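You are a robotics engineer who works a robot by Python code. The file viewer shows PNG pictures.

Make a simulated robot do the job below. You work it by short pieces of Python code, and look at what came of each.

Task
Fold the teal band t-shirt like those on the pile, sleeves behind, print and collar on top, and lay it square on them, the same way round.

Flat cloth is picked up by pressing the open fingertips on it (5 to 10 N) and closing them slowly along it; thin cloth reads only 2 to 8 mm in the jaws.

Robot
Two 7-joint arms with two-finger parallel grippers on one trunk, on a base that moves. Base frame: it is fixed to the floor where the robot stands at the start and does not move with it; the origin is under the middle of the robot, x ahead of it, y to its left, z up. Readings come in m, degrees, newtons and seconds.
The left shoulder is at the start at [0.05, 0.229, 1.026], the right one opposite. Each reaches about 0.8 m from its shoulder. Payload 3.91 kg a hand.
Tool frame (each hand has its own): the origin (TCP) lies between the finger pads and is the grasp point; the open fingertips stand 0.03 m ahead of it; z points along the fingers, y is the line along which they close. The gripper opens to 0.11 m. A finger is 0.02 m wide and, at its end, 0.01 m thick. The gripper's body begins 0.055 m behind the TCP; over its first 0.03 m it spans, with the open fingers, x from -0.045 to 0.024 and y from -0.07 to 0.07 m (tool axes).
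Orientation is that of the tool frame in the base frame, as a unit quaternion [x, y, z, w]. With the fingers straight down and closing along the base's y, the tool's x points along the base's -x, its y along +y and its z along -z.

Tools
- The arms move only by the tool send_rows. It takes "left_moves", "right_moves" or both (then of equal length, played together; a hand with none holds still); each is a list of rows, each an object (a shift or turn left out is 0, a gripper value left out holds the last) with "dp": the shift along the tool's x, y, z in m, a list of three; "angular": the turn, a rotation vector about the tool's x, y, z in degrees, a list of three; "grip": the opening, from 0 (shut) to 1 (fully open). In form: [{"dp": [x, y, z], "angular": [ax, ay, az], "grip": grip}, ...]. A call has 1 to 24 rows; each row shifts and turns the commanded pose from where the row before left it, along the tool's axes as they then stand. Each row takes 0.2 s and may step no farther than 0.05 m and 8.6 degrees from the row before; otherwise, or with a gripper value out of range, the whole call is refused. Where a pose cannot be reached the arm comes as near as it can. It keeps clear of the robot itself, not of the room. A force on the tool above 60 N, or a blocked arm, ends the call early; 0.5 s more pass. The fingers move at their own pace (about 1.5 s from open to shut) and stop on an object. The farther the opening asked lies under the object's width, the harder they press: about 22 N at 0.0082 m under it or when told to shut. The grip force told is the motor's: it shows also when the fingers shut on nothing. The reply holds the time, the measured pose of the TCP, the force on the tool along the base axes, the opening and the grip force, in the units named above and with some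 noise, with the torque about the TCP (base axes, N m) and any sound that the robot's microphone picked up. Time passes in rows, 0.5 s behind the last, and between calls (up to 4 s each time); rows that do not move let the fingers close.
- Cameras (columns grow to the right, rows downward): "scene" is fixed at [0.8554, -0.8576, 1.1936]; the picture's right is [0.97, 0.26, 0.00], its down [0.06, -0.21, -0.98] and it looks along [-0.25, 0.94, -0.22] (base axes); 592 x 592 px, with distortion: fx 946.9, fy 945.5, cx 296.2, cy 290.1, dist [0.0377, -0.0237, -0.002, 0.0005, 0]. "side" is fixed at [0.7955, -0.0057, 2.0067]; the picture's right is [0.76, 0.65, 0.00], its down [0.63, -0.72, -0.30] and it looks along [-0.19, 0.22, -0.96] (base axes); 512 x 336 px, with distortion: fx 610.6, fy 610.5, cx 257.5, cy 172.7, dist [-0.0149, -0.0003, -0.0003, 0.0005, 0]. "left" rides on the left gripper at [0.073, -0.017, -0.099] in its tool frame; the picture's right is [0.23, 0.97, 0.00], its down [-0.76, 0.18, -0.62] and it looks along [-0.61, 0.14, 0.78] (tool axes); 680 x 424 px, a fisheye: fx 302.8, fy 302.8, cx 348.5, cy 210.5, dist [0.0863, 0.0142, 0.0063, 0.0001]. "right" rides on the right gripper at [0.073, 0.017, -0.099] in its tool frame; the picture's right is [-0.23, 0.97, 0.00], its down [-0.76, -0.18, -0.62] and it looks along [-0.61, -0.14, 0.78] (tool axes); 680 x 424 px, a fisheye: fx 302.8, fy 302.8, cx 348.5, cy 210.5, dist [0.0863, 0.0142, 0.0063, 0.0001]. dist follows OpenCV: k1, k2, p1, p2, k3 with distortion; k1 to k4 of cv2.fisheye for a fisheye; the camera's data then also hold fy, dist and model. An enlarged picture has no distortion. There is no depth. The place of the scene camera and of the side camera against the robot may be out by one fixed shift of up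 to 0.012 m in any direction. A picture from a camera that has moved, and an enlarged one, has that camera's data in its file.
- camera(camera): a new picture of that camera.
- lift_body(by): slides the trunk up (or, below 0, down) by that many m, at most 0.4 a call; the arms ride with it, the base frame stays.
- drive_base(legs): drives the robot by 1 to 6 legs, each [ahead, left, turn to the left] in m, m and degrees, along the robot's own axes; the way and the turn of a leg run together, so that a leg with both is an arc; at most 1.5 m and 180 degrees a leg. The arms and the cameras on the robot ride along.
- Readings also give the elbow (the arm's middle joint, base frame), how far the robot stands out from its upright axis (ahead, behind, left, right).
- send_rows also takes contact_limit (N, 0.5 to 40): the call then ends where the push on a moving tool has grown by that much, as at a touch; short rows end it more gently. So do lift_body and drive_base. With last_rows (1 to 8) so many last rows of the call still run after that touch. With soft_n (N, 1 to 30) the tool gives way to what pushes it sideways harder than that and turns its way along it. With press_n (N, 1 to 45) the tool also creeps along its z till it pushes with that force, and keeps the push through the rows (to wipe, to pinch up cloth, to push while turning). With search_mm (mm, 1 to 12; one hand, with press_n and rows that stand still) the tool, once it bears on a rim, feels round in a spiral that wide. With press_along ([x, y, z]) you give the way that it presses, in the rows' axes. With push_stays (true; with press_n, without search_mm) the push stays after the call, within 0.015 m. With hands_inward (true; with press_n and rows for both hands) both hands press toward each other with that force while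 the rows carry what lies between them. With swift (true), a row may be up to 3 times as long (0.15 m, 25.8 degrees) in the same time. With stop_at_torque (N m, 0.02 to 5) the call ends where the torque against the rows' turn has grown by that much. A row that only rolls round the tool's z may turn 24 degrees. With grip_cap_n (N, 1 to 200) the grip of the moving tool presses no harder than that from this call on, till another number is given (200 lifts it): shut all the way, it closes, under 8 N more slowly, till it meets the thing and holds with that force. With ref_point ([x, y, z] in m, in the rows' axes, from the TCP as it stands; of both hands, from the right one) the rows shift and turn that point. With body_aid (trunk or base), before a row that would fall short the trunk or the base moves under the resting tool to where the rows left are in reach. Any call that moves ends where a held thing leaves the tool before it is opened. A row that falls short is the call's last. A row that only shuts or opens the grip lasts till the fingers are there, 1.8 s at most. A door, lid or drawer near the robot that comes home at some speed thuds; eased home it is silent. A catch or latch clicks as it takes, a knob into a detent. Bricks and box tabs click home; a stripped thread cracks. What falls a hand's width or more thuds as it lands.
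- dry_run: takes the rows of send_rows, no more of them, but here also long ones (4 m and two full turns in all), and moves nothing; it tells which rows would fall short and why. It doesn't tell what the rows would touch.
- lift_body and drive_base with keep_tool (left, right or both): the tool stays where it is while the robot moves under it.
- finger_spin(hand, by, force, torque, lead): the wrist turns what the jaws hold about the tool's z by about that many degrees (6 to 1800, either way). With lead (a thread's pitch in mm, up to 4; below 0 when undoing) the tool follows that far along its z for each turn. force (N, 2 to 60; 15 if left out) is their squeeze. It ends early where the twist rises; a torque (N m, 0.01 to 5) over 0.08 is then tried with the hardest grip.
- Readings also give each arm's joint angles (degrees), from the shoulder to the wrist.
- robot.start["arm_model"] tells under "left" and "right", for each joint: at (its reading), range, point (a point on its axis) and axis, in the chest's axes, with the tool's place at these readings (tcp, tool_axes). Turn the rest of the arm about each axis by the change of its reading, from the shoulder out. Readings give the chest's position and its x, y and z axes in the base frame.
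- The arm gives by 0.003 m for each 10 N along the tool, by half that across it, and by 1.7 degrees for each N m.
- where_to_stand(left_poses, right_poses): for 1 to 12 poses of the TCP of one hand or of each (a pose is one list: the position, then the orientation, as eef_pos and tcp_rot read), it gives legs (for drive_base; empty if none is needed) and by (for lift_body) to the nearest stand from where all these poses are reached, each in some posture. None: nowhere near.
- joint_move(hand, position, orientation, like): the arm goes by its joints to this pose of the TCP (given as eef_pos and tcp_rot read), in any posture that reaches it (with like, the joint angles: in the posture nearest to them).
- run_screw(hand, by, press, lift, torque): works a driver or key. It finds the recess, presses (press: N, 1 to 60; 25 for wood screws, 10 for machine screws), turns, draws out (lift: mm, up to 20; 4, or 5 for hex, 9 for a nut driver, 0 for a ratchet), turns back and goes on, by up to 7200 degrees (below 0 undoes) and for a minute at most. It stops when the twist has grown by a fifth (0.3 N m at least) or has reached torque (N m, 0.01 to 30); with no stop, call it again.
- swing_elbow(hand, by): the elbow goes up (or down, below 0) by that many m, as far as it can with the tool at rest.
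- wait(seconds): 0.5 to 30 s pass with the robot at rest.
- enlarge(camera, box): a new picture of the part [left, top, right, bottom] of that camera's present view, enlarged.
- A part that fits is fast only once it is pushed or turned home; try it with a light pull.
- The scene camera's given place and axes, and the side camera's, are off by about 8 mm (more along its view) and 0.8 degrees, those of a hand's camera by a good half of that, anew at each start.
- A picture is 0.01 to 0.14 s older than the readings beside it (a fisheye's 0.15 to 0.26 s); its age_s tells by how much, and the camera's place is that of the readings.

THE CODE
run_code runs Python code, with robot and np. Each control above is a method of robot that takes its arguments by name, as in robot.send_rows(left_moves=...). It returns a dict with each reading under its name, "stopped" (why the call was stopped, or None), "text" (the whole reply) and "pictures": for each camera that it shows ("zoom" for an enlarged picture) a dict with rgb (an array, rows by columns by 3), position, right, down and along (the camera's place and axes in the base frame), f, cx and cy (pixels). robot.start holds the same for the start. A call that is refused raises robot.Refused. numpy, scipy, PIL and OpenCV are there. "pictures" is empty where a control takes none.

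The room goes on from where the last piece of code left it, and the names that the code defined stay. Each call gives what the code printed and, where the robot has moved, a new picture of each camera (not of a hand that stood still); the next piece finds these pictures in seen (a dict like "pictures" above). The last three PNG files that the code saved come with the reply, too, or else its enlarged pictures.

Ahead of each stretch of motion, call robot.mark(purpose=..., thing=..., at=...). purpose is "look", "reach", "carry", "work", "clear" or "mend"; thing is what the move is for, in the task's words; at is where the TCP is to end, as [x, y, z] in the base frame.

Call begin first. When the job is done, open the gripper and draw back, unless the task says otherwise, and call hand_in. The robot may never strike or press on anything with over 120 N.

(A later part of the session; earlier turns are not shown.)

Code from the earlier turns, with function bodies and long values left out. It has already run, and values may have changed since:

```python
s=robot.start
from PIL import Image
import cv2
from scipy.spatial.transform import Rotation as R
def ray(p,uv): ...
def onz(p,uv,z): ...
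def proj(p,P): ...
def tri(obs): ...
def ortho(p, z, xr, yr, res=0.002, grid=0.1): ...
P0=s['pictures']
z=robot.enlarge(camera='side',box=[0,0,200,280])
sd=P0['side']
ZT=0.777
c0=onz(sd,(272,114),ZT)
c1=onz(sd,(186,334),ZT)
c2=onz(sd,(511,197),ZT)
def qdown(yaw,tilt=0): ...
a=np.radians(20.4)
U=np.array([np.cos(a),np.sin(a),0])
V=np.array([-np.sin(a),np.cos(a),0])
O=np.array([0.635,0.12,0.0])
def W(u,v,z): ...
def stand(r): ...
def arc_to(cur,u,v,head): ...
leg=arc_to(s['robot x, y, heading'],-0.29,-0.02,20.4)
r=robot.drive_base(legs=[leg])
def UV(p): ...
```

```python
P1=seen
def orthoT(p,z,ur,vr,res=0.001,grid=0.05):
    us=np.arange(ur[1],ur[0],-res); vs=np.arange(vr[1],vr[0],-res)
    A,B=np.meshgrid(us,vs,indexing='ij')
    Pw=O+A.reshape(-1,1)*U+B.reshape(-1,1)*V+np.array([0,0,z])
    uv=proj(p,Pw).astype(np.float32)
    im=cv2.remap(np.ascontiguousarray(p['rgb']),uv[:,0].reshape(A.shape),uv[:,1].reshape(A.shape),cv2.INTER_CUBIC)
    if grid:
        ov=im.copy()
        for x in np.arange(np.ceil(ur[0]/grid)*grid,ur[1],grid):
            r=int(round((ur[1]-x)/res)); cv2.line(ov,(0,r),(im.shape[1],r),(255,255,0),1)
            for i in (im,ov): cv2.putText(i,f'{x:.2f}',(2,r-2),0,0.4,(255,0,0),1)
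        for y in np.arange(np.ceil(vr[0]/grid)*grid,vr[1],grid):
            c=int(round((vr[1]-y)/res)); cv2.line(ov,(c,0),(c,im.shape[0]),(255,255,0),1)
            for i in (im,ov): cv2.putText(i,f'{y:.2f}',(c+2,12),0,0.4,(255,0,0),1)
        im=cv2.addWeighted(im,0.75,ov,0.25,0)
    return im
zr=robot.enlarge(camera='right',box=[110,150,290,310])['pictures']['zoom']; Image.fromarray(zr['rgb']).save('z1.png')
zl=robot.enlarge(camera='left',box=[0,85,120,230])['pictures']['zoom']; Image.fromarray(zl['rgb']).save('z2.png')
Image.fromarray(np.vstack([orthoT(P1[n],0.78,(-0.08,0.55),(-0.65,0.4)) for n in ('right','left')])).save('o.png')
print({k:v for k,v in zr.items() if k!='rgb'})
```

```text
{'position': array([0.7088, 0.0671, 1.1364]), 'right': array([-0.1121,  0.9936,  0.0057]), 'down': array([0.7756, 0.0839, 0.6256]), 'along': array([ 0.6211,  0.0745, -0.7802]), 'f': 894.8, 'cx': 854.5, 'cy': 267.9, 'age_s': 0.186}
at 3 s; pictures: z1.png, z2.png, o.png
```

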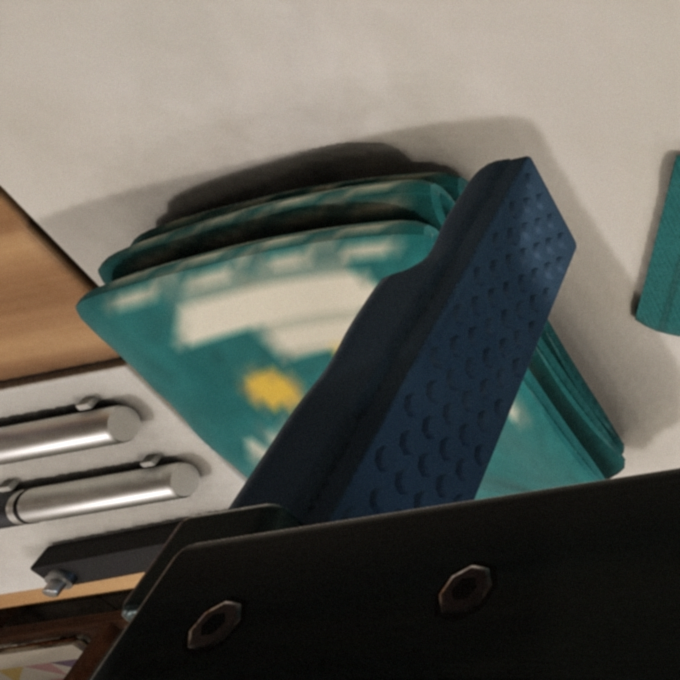

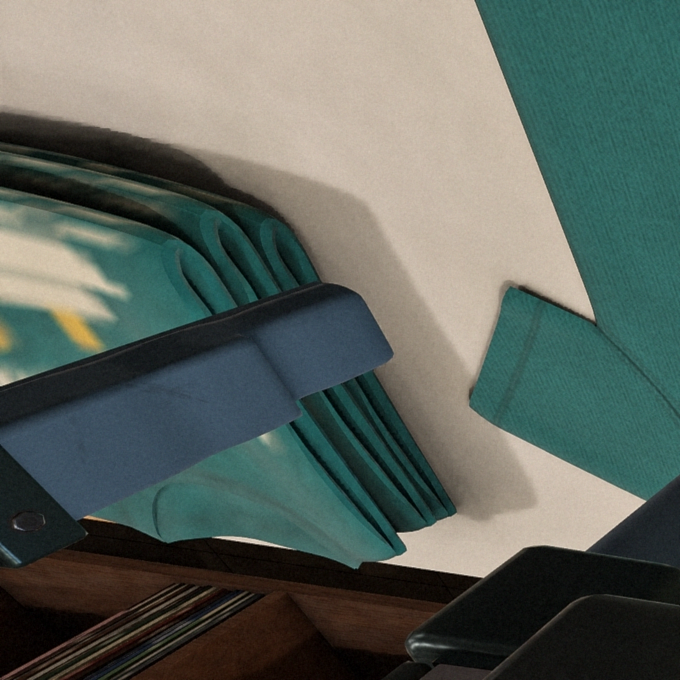

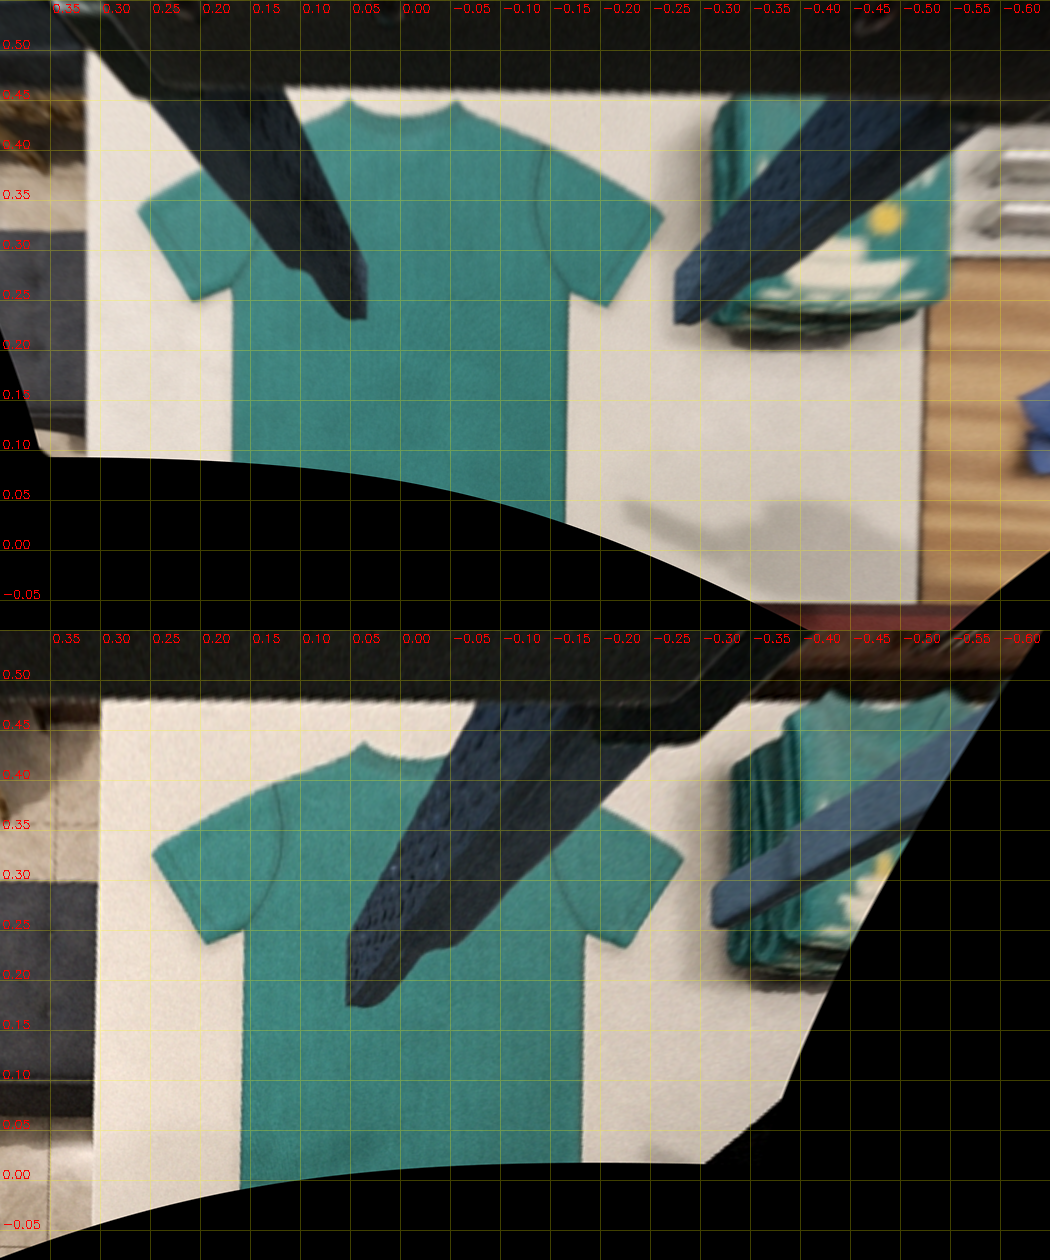

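```python
from scipy.spatial.transform import Slerp
from scipy.interpolate import PchipInterpolator
HEAD=20.4
RT=R.from_euler('z',HEAD,degrees=True)
def ori(tilt=0,lean=0,yaw=0):
    # tilt: fingers point away from the robot (+u); lean: the wrist leans to the left (+v); yaw about the tool's own axis (to the left)
    return RT*R.from_euler('x',-lean,degrees=True)*R.from_euler('y',-tilt,degrees=True)*R.from_euler('z',yaw,degrees=True)*R.from_quat([0,1,0,0])
TIP=0.03
def pose(u,v,z,tilt=0,lean=0,yaw=0):
    # (u,v,z) is the point between the fingertips
    Rr=ori(tilt,lean,yaw); return W(u,v,z)-Rr.apply([0,0,TIP]),Rr
last=r
def cur(h): return np.array(last[h+'_eef_pos']),R.from_quat(last[h+'_tcp_rot'])
def tip(h):
    p,Rr=cur(h); return UV(p+Rr.apply([0,0,TIP]))
def mkrows(start,poses,grips=None):
    p,Rr=start; rows=[]
    for i,(q,Q) in enumerate(poses):
        row={'dp':[float(x) for x in Rr.inv().apply(q-p)],'angular':[float(x) for x in (Rr.inv()*Q).as_rotvec(degrees=True)]}
        if grips is not None and grips[i] is not None: row['grip']=float(np.clip(grips[i],0,1))
        rows.append(row); p,Rr=q,Q
    return rows
def ease(n,k=0.6):
    t=np.arange(1,n+1)/n; return (1-k)*t+k*(3*t*t-2*t**3)
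def path(start,wps,n,ts=None,k=0.6):
    ps=[start[0]+start[1].apply([0,0,TIP])]+[w[0]+w[1].apply([0,0,TIP]) for w in wps]; Rs=R.concatenate([start[1]]+[w[1] for w in wps])
    ps=np.array(ps)
    if ts is None:
        d=np.linalg.norm(np.diff(ps,axis=0),axis=1)+1e-4+0.003*np.degrees((Rs[:-1].inv()*Rs[1:]).magnitude())*0.5
        ts=np.r_[0,np.cumsum(d)]/d.sum()
    t=np.clip(ease(n,k),0,1); ts=np.array(ts,float); ts[-1]=1
    Pp=PchipInterpolator(ts,ps)(t); Q=Slerp(ts,Rs)(t)
    return [(Pp[i]-Q[i].apply([0,0,TIP]),Q[i]) for i in range(n)]
def chk(rows): return round(max(np.linalg.norm(x['dp']) for x in rows),4),round(max(np.linalg.norm(x['angular']) for x in rows),2)
def rep(r=None):
    r=r or last
    print('t',r['time_s'],'stopped',r['stopped'])
    for h in('left','right'):
        if h+'_eef_pos' in r:
            Rr=R.from_quat(r[h+'_tcp_rot']); p=np.array(r[h+'_eef_pos'])
            print(h,'tip',UV(p+Rr.apply([0,0,TIP])),'z',(RT.inv()*Rr).apply([0,0,1]).round(3),'y',(RT.inv()*Rr).apply([0,1,0]).round(3),'F',RT.inv().apply(r[h+'_wrist_force']).round(1),'w',r[h+'_width'],'g',r[h+'_grasp_force'],'elbow',UV(r[h+'_elbow']).round(3),'q',r[h+'_joint angles'])
    known=('time_s','left_','right_','trunk','robot x','stands','chest')
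    for l in r['text'].split('\n'):
        if not l.startswith(known): print('  >',l)
def go(L=None,Rr=None,gl=None,gr=None,**kw):
    global last
    a={}
    if L is not None: a['left_moves']=mkrows(cur('left'),L,gl)
    if Rr is not None: a['right_moves']=mkrows(cur('right'),Rr,gr)
    res=robot.send_rows(**a,**kw); last={**last,**res}; rep(res); return res
def dry(L=None,Rr=None,gl=None,gr=None):
    a={}
    if L is not None: a['left_moves']=mkrows(cur('left'),L,gl)
    if Rr is not None: a['right_moves']=mkrows(cur('right'),Rr,gr)
    res=robot.dry_run(**a); print(res['text']); return res
rep()
def lerp(a,b,n): return [tuple(np.array(a,float)+(np.array(b,float)-np.array(a,float))*t) for t in np.arange(1,n+1)/n]
Lw=[(0.03,0.05,0.98,0,0),(0.02,-0.1,0.88,0,0),(0.02,-0.14,0.78,0,0),(0.02,-0.12,0.80,0,5),(0.02,-0.09,0.82,0,20),(0.02,-0.06,0.80,0,40)]
Rw=[(0.2,-0.17,0.96,12,0),(0.3,-0.22,0.87,12,0),(0.33,-0.225,0.78,12,0),(0.33,-0.18,0.85,15,0),(0.33,-0.09,0.89,20,5),(0.33,0.02,0.80,28,15)]
res=dry([pose(*w) for w in Lw],[pose(*w) for w in Rw]); print(res.keys())
z=robot.enlarge(camera='scene',box=[325,460,400,530]); Image.fromarray(z['pictures']['zoom']['rgb']).save('z1.png')
```

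```text
t 2.6 stopped None
left tip [0.0553 0.2207 1.0796] z [-0.006 -0.001 -1.   ] y [ 0.01   1.    -0.001] F [ 0.2  0.2 -0.1] w 0.1099 g 0.1 elbow [-0.177  0.405  1.258] q [-10.0, 137.8, 40.2, 105.7, 142.0, -95.2, 40.1]
right tip [ 0.1244 -0.0927  1.0076] z [ 0.003  0.006 -1.   ] y [0.014 1.    0.006] F [ 0.2  0.  -0.1] w 0.1099 g 0.2 elbow [ 0.005 -0.366  1.179] q [122.1, 24.9, -93.9, 94.2, -60.3, 97.1, -109.5]
left hand would fall short: row 1, 2, 3, 4, 5, 6 (row 1: joint 2 at its end (1 is at the shoulder); short by 0.014 m and 0.0 degrees; another posture of the arm reaches the last pose; with body_aid the robot looks for a place from which the rows are in reach)
dict_keys(['stopped', 'text', 'left hand would fall short', 'pictures'])
at 3 s; pictures: scene, side, z1.png
```

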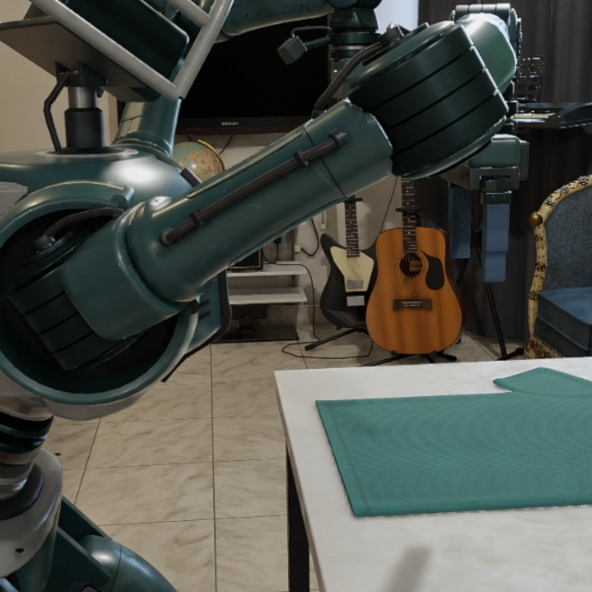

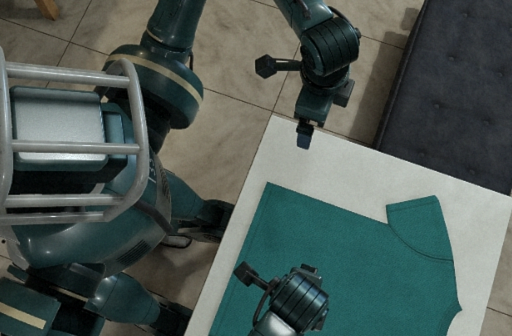

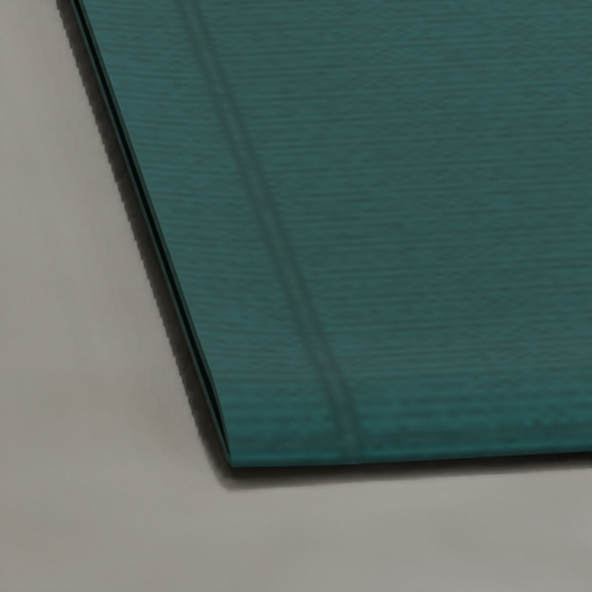

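```python
from scipy.optimize import least_squares
AM=s['arm_model']
def fk(h,q):
    m=AM[h]; Rm=np.eye(3); t=np.zeros(3); pts=[]
    for i in range(7):
        p=np.array(m['point'][i]); a=np.array(m['axis'][i]); a=a/np.linalg.norm(a)
        pts.append(Rm@p+t)
        Ri=R.from_rotvec(a*np.radians(q[i]-m['at'][i])).as_matrix()
        t=Rm@(p-Ri@p)+t; Rm=Rm@Ri
    return Rm@np.array(m['tcp'])+t, Rm@np.array(m['tool_axes']).T, np.array(pts)
def chest(u,v,head,z): return W(u,v,z),R.from_euler('z',head,degrees=True)
def chest_now(): return np.array(last['chest position']),R.from_matrix(np.array(last['chest axes']).T)
def fkw(h,q,C):
    p,Rm,pts=fk(h,q); return C[0]+C[1].apply(p),C[1]*R.from_matrix(Rm),C[0]+C[1].apply(pts)
for h in('left','right'):
    p,Q,pts=fkw(h,last[h+'_joint angles'],chest_now()); print(p,cur(h)[0],np.degrees((Q.inv()*cur(h)[1]).magnitude()))
def ik(h,P,q0,C,w=0.002):
    lo,hi=np.array(AM[h]['range']).T; lo=lo+3;hi=hi-3
    q0=np.clip(np.array(q0,float),lo+.01,hi-.01)
    def f(q):
        p,Q,_=fkw(h,q,C); return np.r_[(p-P[0])*100,(Q.inv()*P[1]).as_rotvec()*20,w*(q-q0)]
    so=least_squares(f,q0,bounds=(lo,hi),max_nfev=60); p,Q,pts=fkw(h,so.x,C)
    return so.x,np.linalg.norm(p-P[0]),np.degrees((Q.inv()*P[1]).magnitude()),pts
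C=chest_now()
for seed in ([100,25,-94,94,-60,97,-109],[100,25,-94,94,120,-97,70]):
  q=seed;print(seed)
  for w in Lw:
    q,e,a,pts=ik('left',pose(*w),q,C); print('L',w,q.round(),round(e,3),round(a,1),'elb',UV(pts[3]).round(2),'wr',UV(pts[5]).round(2))
q=last['right_joint angles']
for w in Rw:
    q,e,a,pts=ik('right',pose(*w),q,C); print('R',w,q.round(),round(e,3),round(a,1),'elb',UV(pts[3]).round(2),'wr',UV(pts[5]).round(2))
```

```text
[0.6099 0.3459 1.1095] [0.6101 0.3462 1.1096] 0.09811404150940523
[0.7839 0.0762 1.0376] [0.7839 0.0763 1.0376] 0.06276622385982494
[100, 25, -94, 94, -60, 97, -109]
L (0.03, 0.05, 0.98, 0, 0) [118.  31. -84. 117. -60.  96. -91.] 0.0 0.0 elb [0.01 0.35 1.16] wr [0.03 0.05 1.2 ]
L (0.02, -0.1, 0.88, 0, 0) [109.   2. -93. 104. -72.  83. -79.] 0.0 0.0 elb [0.06 0.2  1.13] wr [ 0.02 -0.1   1.1 ]
L (0.02, -0.14, 0.78, 0, 0) [ 100.   -7. -103.   98.  -82.   75.  -77.] 0.0 0.0 elb [0.07 0.15 1.08] wr [ 0.02 -0.14  1.  ]
L (0.02, -0.12, 0.8, 0, 5) [ 102.    1. -101.  106.  -83.   72.  -76.] 0.0 0.0 elb [0.07 0.19 1.08] wr [ 0.02 -0.1   1.02]
L (0.02, -0.09, 0.82, 0, 20) [ 99.  18. -98. 120. -90.  61. -76.] 0.0 0.0 elb [0.06 0.28 1.07] wr [ 0.02 -0.01  1.03]
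L (0.02, -0.06, 0.8, 0, 40) [  88.   38. -101.  131. -103.   42.  -83.] 0.0 0.0 elb [0.02 0.38 1.01] wr [0.02 0.08 0.97]
[100, 25, -94, 94, 120, -97, 70]
L (0.03, 0.05, 0.98, 0, 0) [118.  31. -84. 117. 120. -96.  89.] 0.0 0.0 elb [0.01 0.35 1.16] wr [0.03 0.05 1.2 ]
L (0.02, -0.1, 0.88, 0, 0) [110.   2. -93. 104. 109. -83. 101.] 0.0 0.0 elb [0.06 0.2  1.13] wr [ 0.02 -0.1   1.1 ]
L (0.02, -0.14, 0.78, 0, 0) [ 100.   -7. -103.   98.   99.  -75.  103.] 0.0 0.0 elb [0.07 0.15 1.08] wr [ 0.02 -0.14  1.  ]
L (0.02, -0.12, 0.8, 0, 5) [ 102.    1. -101.  106.   97.  -72.  104.] 0.0 0.0 elb [0.07 0.19 1.09] wr [ 0.02 -0.1   1.02]
L (0.02, -0.09, 0.82, 0, 20) [ 99.  18. -98. 120.  90. -61. 104.] 0.0 0.0 elb [0.06 0.28 1.07] wr [ 0.02 -0.01  1.03]
L (0.02, -0.06, 0.8, 0, 40) [  88.   38. -101.  131.   77.  -42.   97.] 0.0 0.0 elb [0.02 0.38 1.01] wr [0.02 0.08 0.97]
R (0.2, -0.17, 0.96, 12, 0) [ 118.   36. -100.   98.  -77.   88. -120.] 0.0 0.0 elb [-0.01 -0.42  1.15] wr [ 0.15 -0.17  1.18]
R (0.3, -0.22, 0.87, 12, 0) [ 106.   33. -105.   78.  -84.   78. -137.] 0.0 0.0 elb [ 0.02 -0.41  1.1 ] wr [ 0.25 -0.22  1.09]
R (0.33, -0.225, 0.78, 12, 0) [  96.   29. -108.   69.  -87.   69. -141.] 0.0 0.0 elb [ 0.04 -0.39  1.05] wr [ 0.28 -0.23  1.  ]
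R (0.33, -0.18, 0.85, 15, 0) [ 103.   25. -105.   71.  -86.   74. -135.] 0.0 0.0 elb [ 0.04 -0.37  1.09] wr [ 0.27 -0.18  1.06]
R (0.33, -0.09, 0.89, 20, 5) [ 107.   11. -106.   67.  -89.   78. -126.] 0.0 0.0 elb [ 0.05 -0.3   1.11] wr [ 0.25 -0.07  1.1 ]
R (0.33, 0.02, 0.8, 28, 15) [  98.  -13. -114.   51. -100.   74. -117.] 0.0 0.0 elb [ 0.06 -0.17  1.06] wr [0.23 0.07 0.99]
at 3 s; pictures: none, as the robot has not moved
```

```python
Pt=pose(0.035,0.12,0.98)
qt,e,a,pts=ik('left',Pt,[118,40,-84,117,120,-96,89],C); print(qt.round(1),e,a)
q0=np.array(last['left_joint angles'])
for t in np.linspace(0,1,9):
    p,Q,pts=fkw('left',q0+(qt-q0)*t,C); print(round(t,2),UV(p).round(2),(RT.inv()*Q).apply([0,0,1]).round(2),'elb',UV(pts[3]).round(2))
robot.mark(purpose='reach',thing='right hem corner of the teal t-shirt',at=[float(x) for x in pose(0.02,-0.14,0.78)[0]])
try:
    res=robot.joint_move(hand='left',position=[float(x) for x in Pt[0]],orientation=[float(x) for x in Pt[1].as_quat()],like=[float(x) for x in qt]); last={**last,**res}; rep(res)
except robot.Refused as ex: print('refused',ex)
```

```text
[ 117.4   44.4  -84.1  121.5  120.2 -100.3   81.6] 9.177204812616903e-07 0.00026514099996567626
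0.0 [0.06 0.22 1.11] [-0.01 -0.   -1.  ] elb [-0.18  0.41  1.26]
0.12 [0.04 0.3  1.11] [ 0.08 -0.13 -0.99] elb [-0.23  0.45  1.22]
0.25 [0.02 0.34 1.09] [ 0.12 -0.28 -0.95] elb [-0.26  0.49  1.16]
0.38 [0.02 0.34 1.05] [ 0.12 -0.43 -0.89] elb [-0.26  0.51  1.09]
0.5 [0.03 0.31 1.03] [ 0.07 -0.53 -0.84] elb [-0.22  0.52  1.04]
0.62 [0.05 0.26 1.02] [-0.02 -0.55 -0.83] elb [-0.16  0.51  1.02]
0.75 [0.05 0.2  1.01] [-0.09 -0.46 -0.88] elb [-0.1   0.49  1.03]
0.88 [0.04 0.15 1.01] [-0.09 -0.27 -0.96] elb [-0.05  0.45  1.07]
1.0 [0.03 0.12 1.01] [ 0.  0. -1.] elb [-0.03  0.41  1.14]
t 7.4 stopped None
left tip [0.0354 0.1202 0.9797] z [ 0.002 -0.002 -1.   ] y [ 0.     1.    -0.002] F [ 0.2 -0.1 -0.3] w 0.1099 g 0.1 elbow [-0.022  0.407  1.13 ] q [115.6, 44.3, -82.0, 121.6, 119.6, -101.4, 82.3]
right tip [ 0.1249 -0.0928  1.0075] z [ 0.003  0.006 -1.   ] y [0.014 1.    0.006] F [-0.3 -0.2 -0.1] w 0.1099 g 0.0 elbow [ 0.005 -0.366  1.179] q [122.1, 24.9, -93.9, 94.2, -60.3, 97.1, -109.5]
at 7 s; pictures: scene, left, side
```

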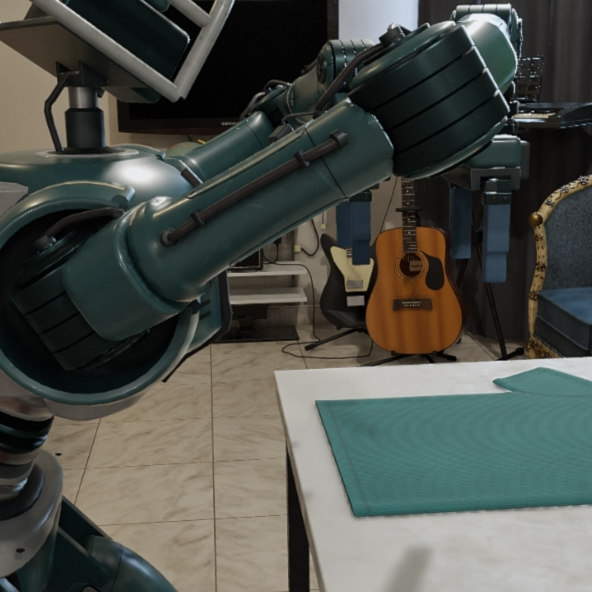

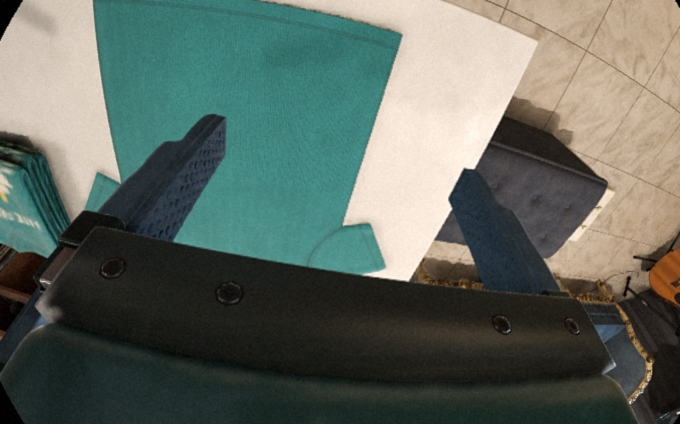

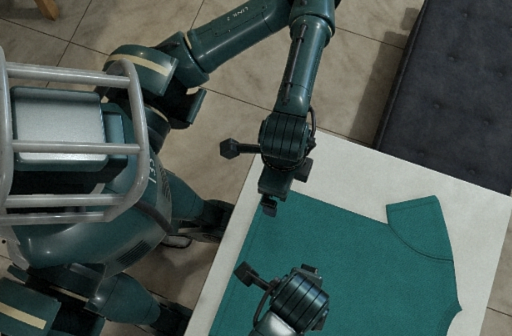

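```python
P2=seen
n=9
L=path(cur('left'),[pose(0.025,-0.07,0.89)],n); Rr=path(cur('right'),[pose(0.23,-0.225,0.94,12)],n)
g=list(np.linspace(1,0.04/0.11,n+1)[1:])
print(chk(mkrows(cur('left'),L)),chk(mkrows(cur('right'),Rr)))
d=dry(L,Rr,g,g)
if 'short' not in d['text'] or 'no row' in d['text'].lower():
    robot.mark(purpose='reach',thing='right sleeve and right hem corner of the teal t-shirt',at=[float(x) for x in pose(0.33,-0.225,0.78,12)[0]])
    res=go(L,Rr,g,g)
```

```text
(np.float64(0.0303), np.float64(0.02)) (np.float64(0.0257), np.float64(1.71))
every row is in reach
t 9.6 stopped None
left tip [ 0.0247 -0.0704  0.8898] z [ 0.003  0.006 -1.   ] y [-0.004  1.     0.006] F [ 0.3  0.1 -0.2] w 0.04 g 0.0 elbow [0.059 0.227 1.124] q [108.6, 7.8, -90.7, 108.3, 107.9, -86.4, 100.6]
right tip [ 0.2296 -0.2252  0.9402] z [ 0.207 -0.005 -0.978] y [-0.003  1.    -0.005] F [-0.1  0.3  0.2] w 0.0405 g 0.0 elbow [-0.018 -0.445  1.126] q [114.9, 41.7, -101.0, 94.4, -80.6, 87.1, -129.5]
  > left joints allow a turn about the tool's z of: [270.0, -110.0]
  > right joints allow a turn about the tool's z of: [310.0, -40.0]
at 10 s; pictures: scene, right, left, side
```

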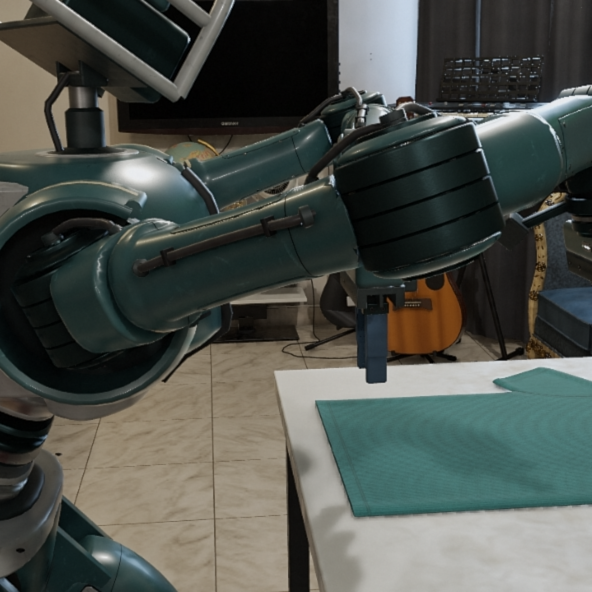

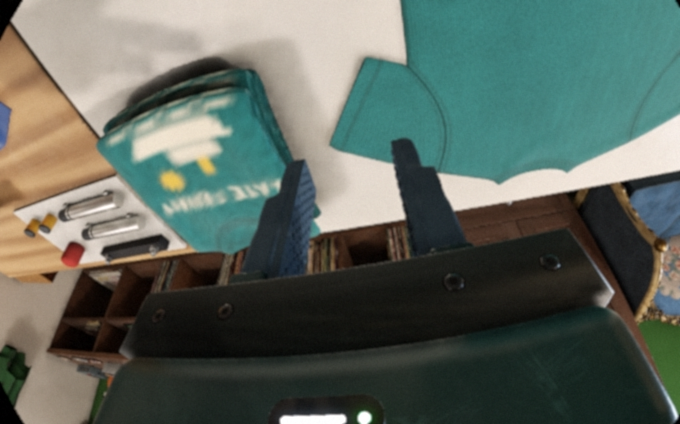

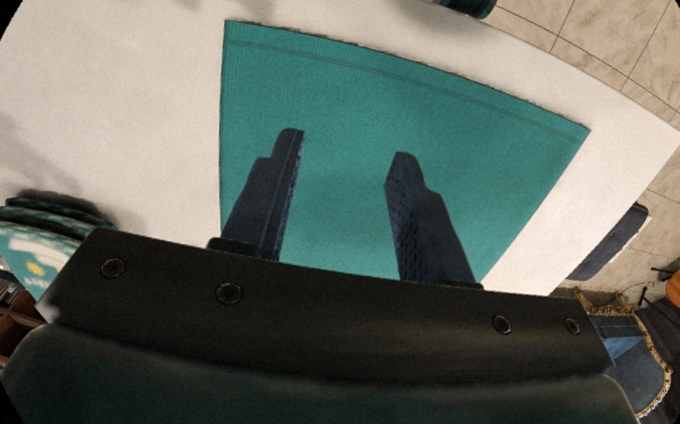

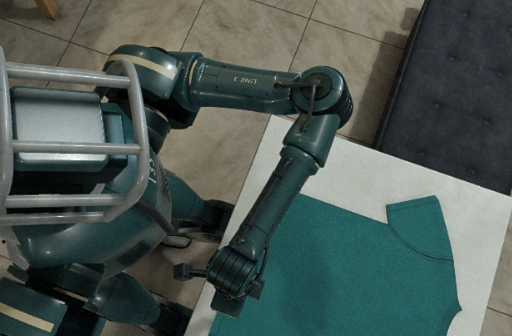

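```python
def cam(n): return robot.camera(camera=n)['pictures'][n]
def zoom(n,box): return robot.enlarge(camera=n,box=box)['pictures']['zoom']
def save(a,name,k=1):
    im=Image.fromarray(a)
    if k!=1: im=im.resize((int(im.width*k),int(im.height*k)),Image.LANCZOS)
    im.save(name)
P3={n:cam(n) for n in('left','right')}
zr3=zoom('right',[85,40,335,270]); save(zr3['rgb'],'z1.png',1.5); print(zr3['rgb'].shape)
save(np.vstack([orthoT(P3['right'],0.78,(0.15,0.55),(-0.65,0.3)),orthoT(P3['left'],0.78,(-0.08,0.25),(-0.65,0.3))]),'o.png',1.4)
save(np.hstack([cv2.resize(P3['right']['rgb'][90:260,230:480],None,fx=3,fy=3,interpolation=cv2.INTER_CUBIC),cv2.resize(P3['left']['rgb'][90:260,230:480],None,fx=3,fy=3,interpolation=cv2.INTER_CUBIC)]),'f.png')
for h in('right','left'):
    p,Q=cur(h)
    print(h,[proj(P3[h],p+Q.apply([x,y,0.03]))[0].round(1) for x in(0.01,-0.01) for y in(-0.03,-0.02,0.02,0.03)])
```

```text
(680, 680, 3)
right [array([284.5, 161.5]), array([303.7, 157.1]), array([385.6, 140. ]), array([406.7, 136. ]), array([297.4, 193.7]), array([315.5, 190.1]), array([391.9, 175.4]), array([411.5, 171.7])]
left [array([290.3, 135.7]), array([311.4, 139.7]), array([393.5, 156.9]), array([412.7, 161.3]), array([285.5, 171.5]), array([305. , 175.2]), array([381.6, 190. ]), array([399.7, 193.7])]
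at 10 s; pictures: z1.png, o.png, f.png
```

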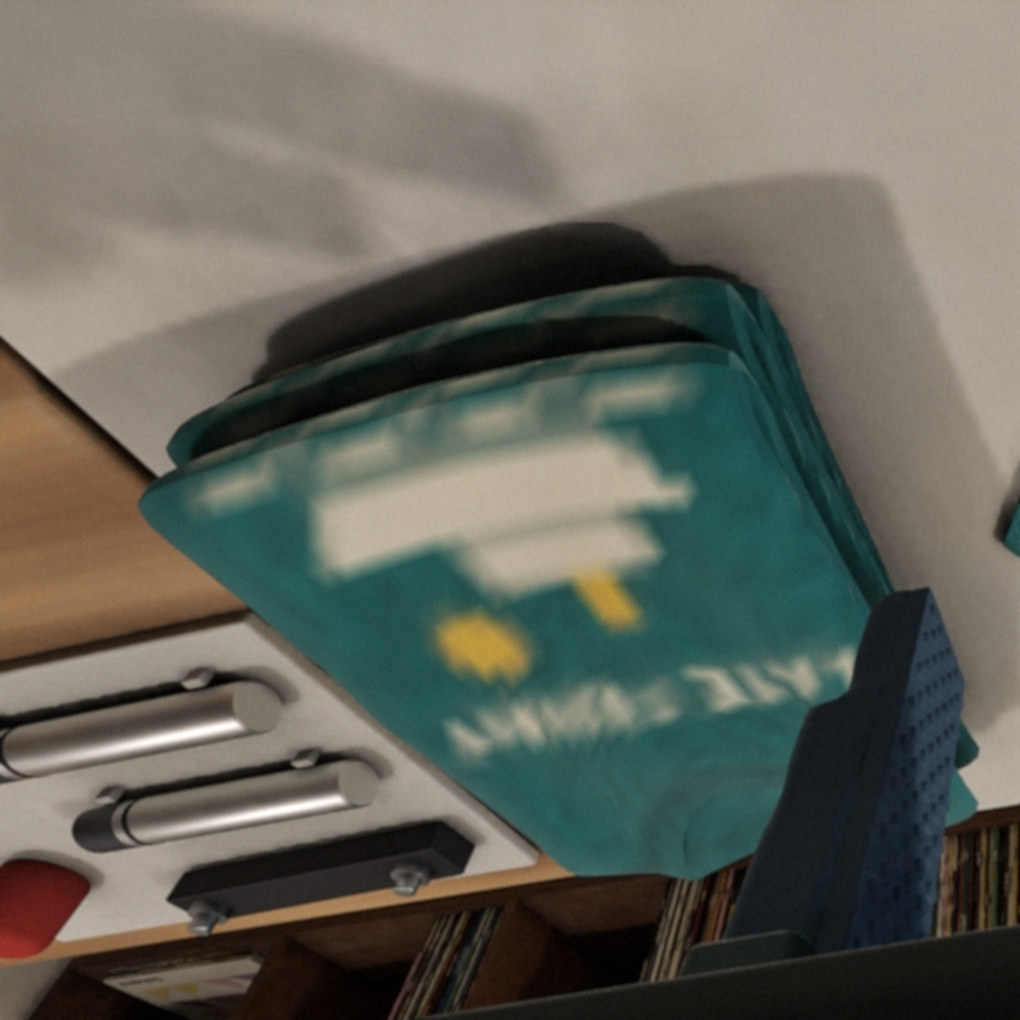

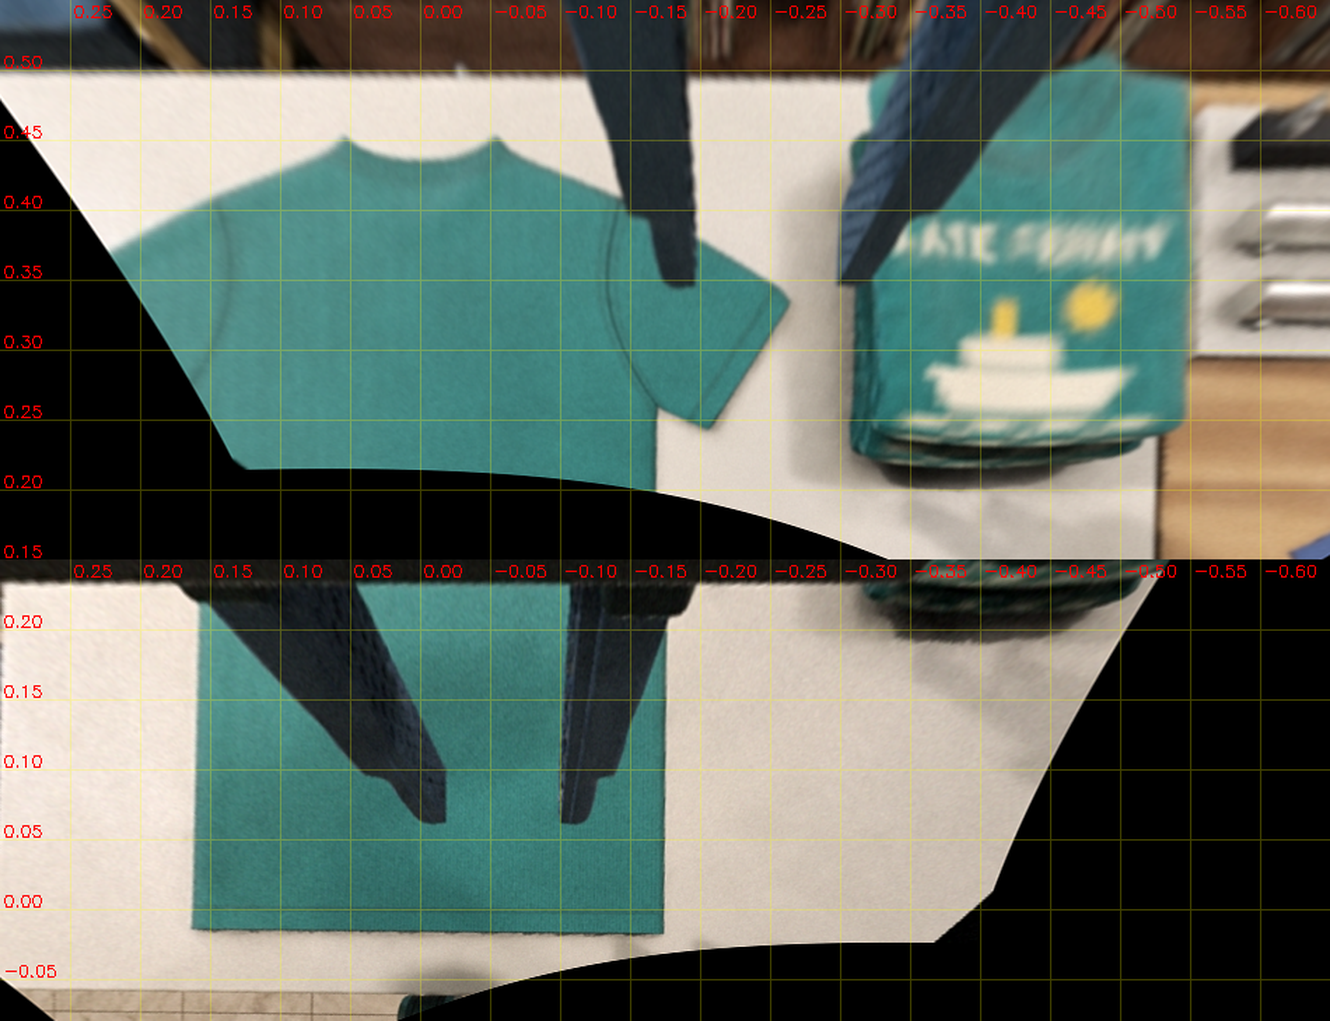

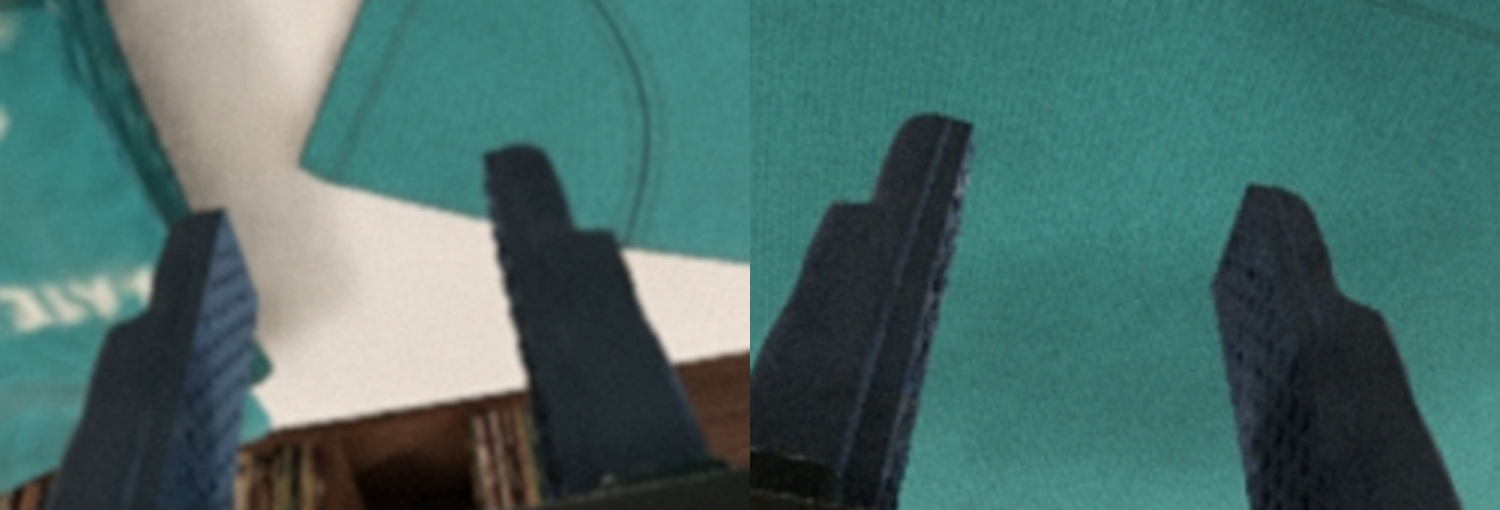

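```python
pts0={'HL':(0,0.168),'HR':(0,-0.168),'AL':(0.26,0.168),'AR':(0.26,-0.168),'SLl':(0.248,0.207),'SLr':(0.246,-0.207),'STl':(0.337,0.263),'STr':(0.334,-0.263),'CL':(0.447,0.053),'CR':(0.447,-0.053),'TC':(-0.044,0.318)}
views={'side':P0['side'],'scene':P0['scene'],'l0':P0['left'],'r0':P0['right'],'l1':P1['left'],'r1':P1['right'],'l2':P2['left'],'l3':P3['left'],'r3':P3['right']}
tiles=[];idx=[]
for vn,p in views.items():
    H,Wd=p['rgb'].shape[:2]
    for k,(u,v) in pts0.items():
        c=proj(p,W(u,v,0.781))[0]
        if not(3<c[0]<Wd-3 and 3<c[1]<H-3): continue
        ci=np.round(c).astype(int)
        pad=cv2.copyMakeBorder(p['rgb'],30,30,30,30,cv2.BORDER_REPLICATE)
        t=pad[ci[1]+30-16:ci[1]+30+16,ci[0]+30-16:ci[0]+30+16]
        if t.astype(float).mean()<70 and vn[0] in 'lr': continue
        t=cv2.resize(t,None,fx=5,fy=5,interpolation=cv2.INTER_CUBIC).copy()
        cv2.putText(t,f'{len(idx)} {vn} {k}',(2,12),0,0.45,(255,0,0),1); t[-1]=255;t[:,-1]=255
        tiles.append(t); idx.append((vn,k,ci))
while len(tiles)%8: tiles.append(np.zeros_like(tiles[0]))
save(np.vstack([np.hstack(tiles[i:i+8]) for i in range(0,len(tiles),8)]),'t.png')
save(np.vstack([np.hstack([cv2.resize(P1['left']['rgb'][80:240,0:160],None,fx=4,fy=4,interpolation=cv2.INTER_CUBIC),cv2.resize(P2['left']['rgb'][120:280,0:160],None,fx=4,fy=4,interpolation=cv2.INTER_CUBIC)]),np.hstack([cv2.resize(P3['left']['rgb'][170:330,0:160],None,fx=4,fy=4,interpolation=cv2.INTER_CUBIC),cv2.resize(P1['right']['rgb'][150:310,115:275],None,fx=4,fy=4,interpolation=cv2.INTER_CUBIC)])]),'t2.png')
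```

```text
at 10 s; pictures: t.png, t2.png
```

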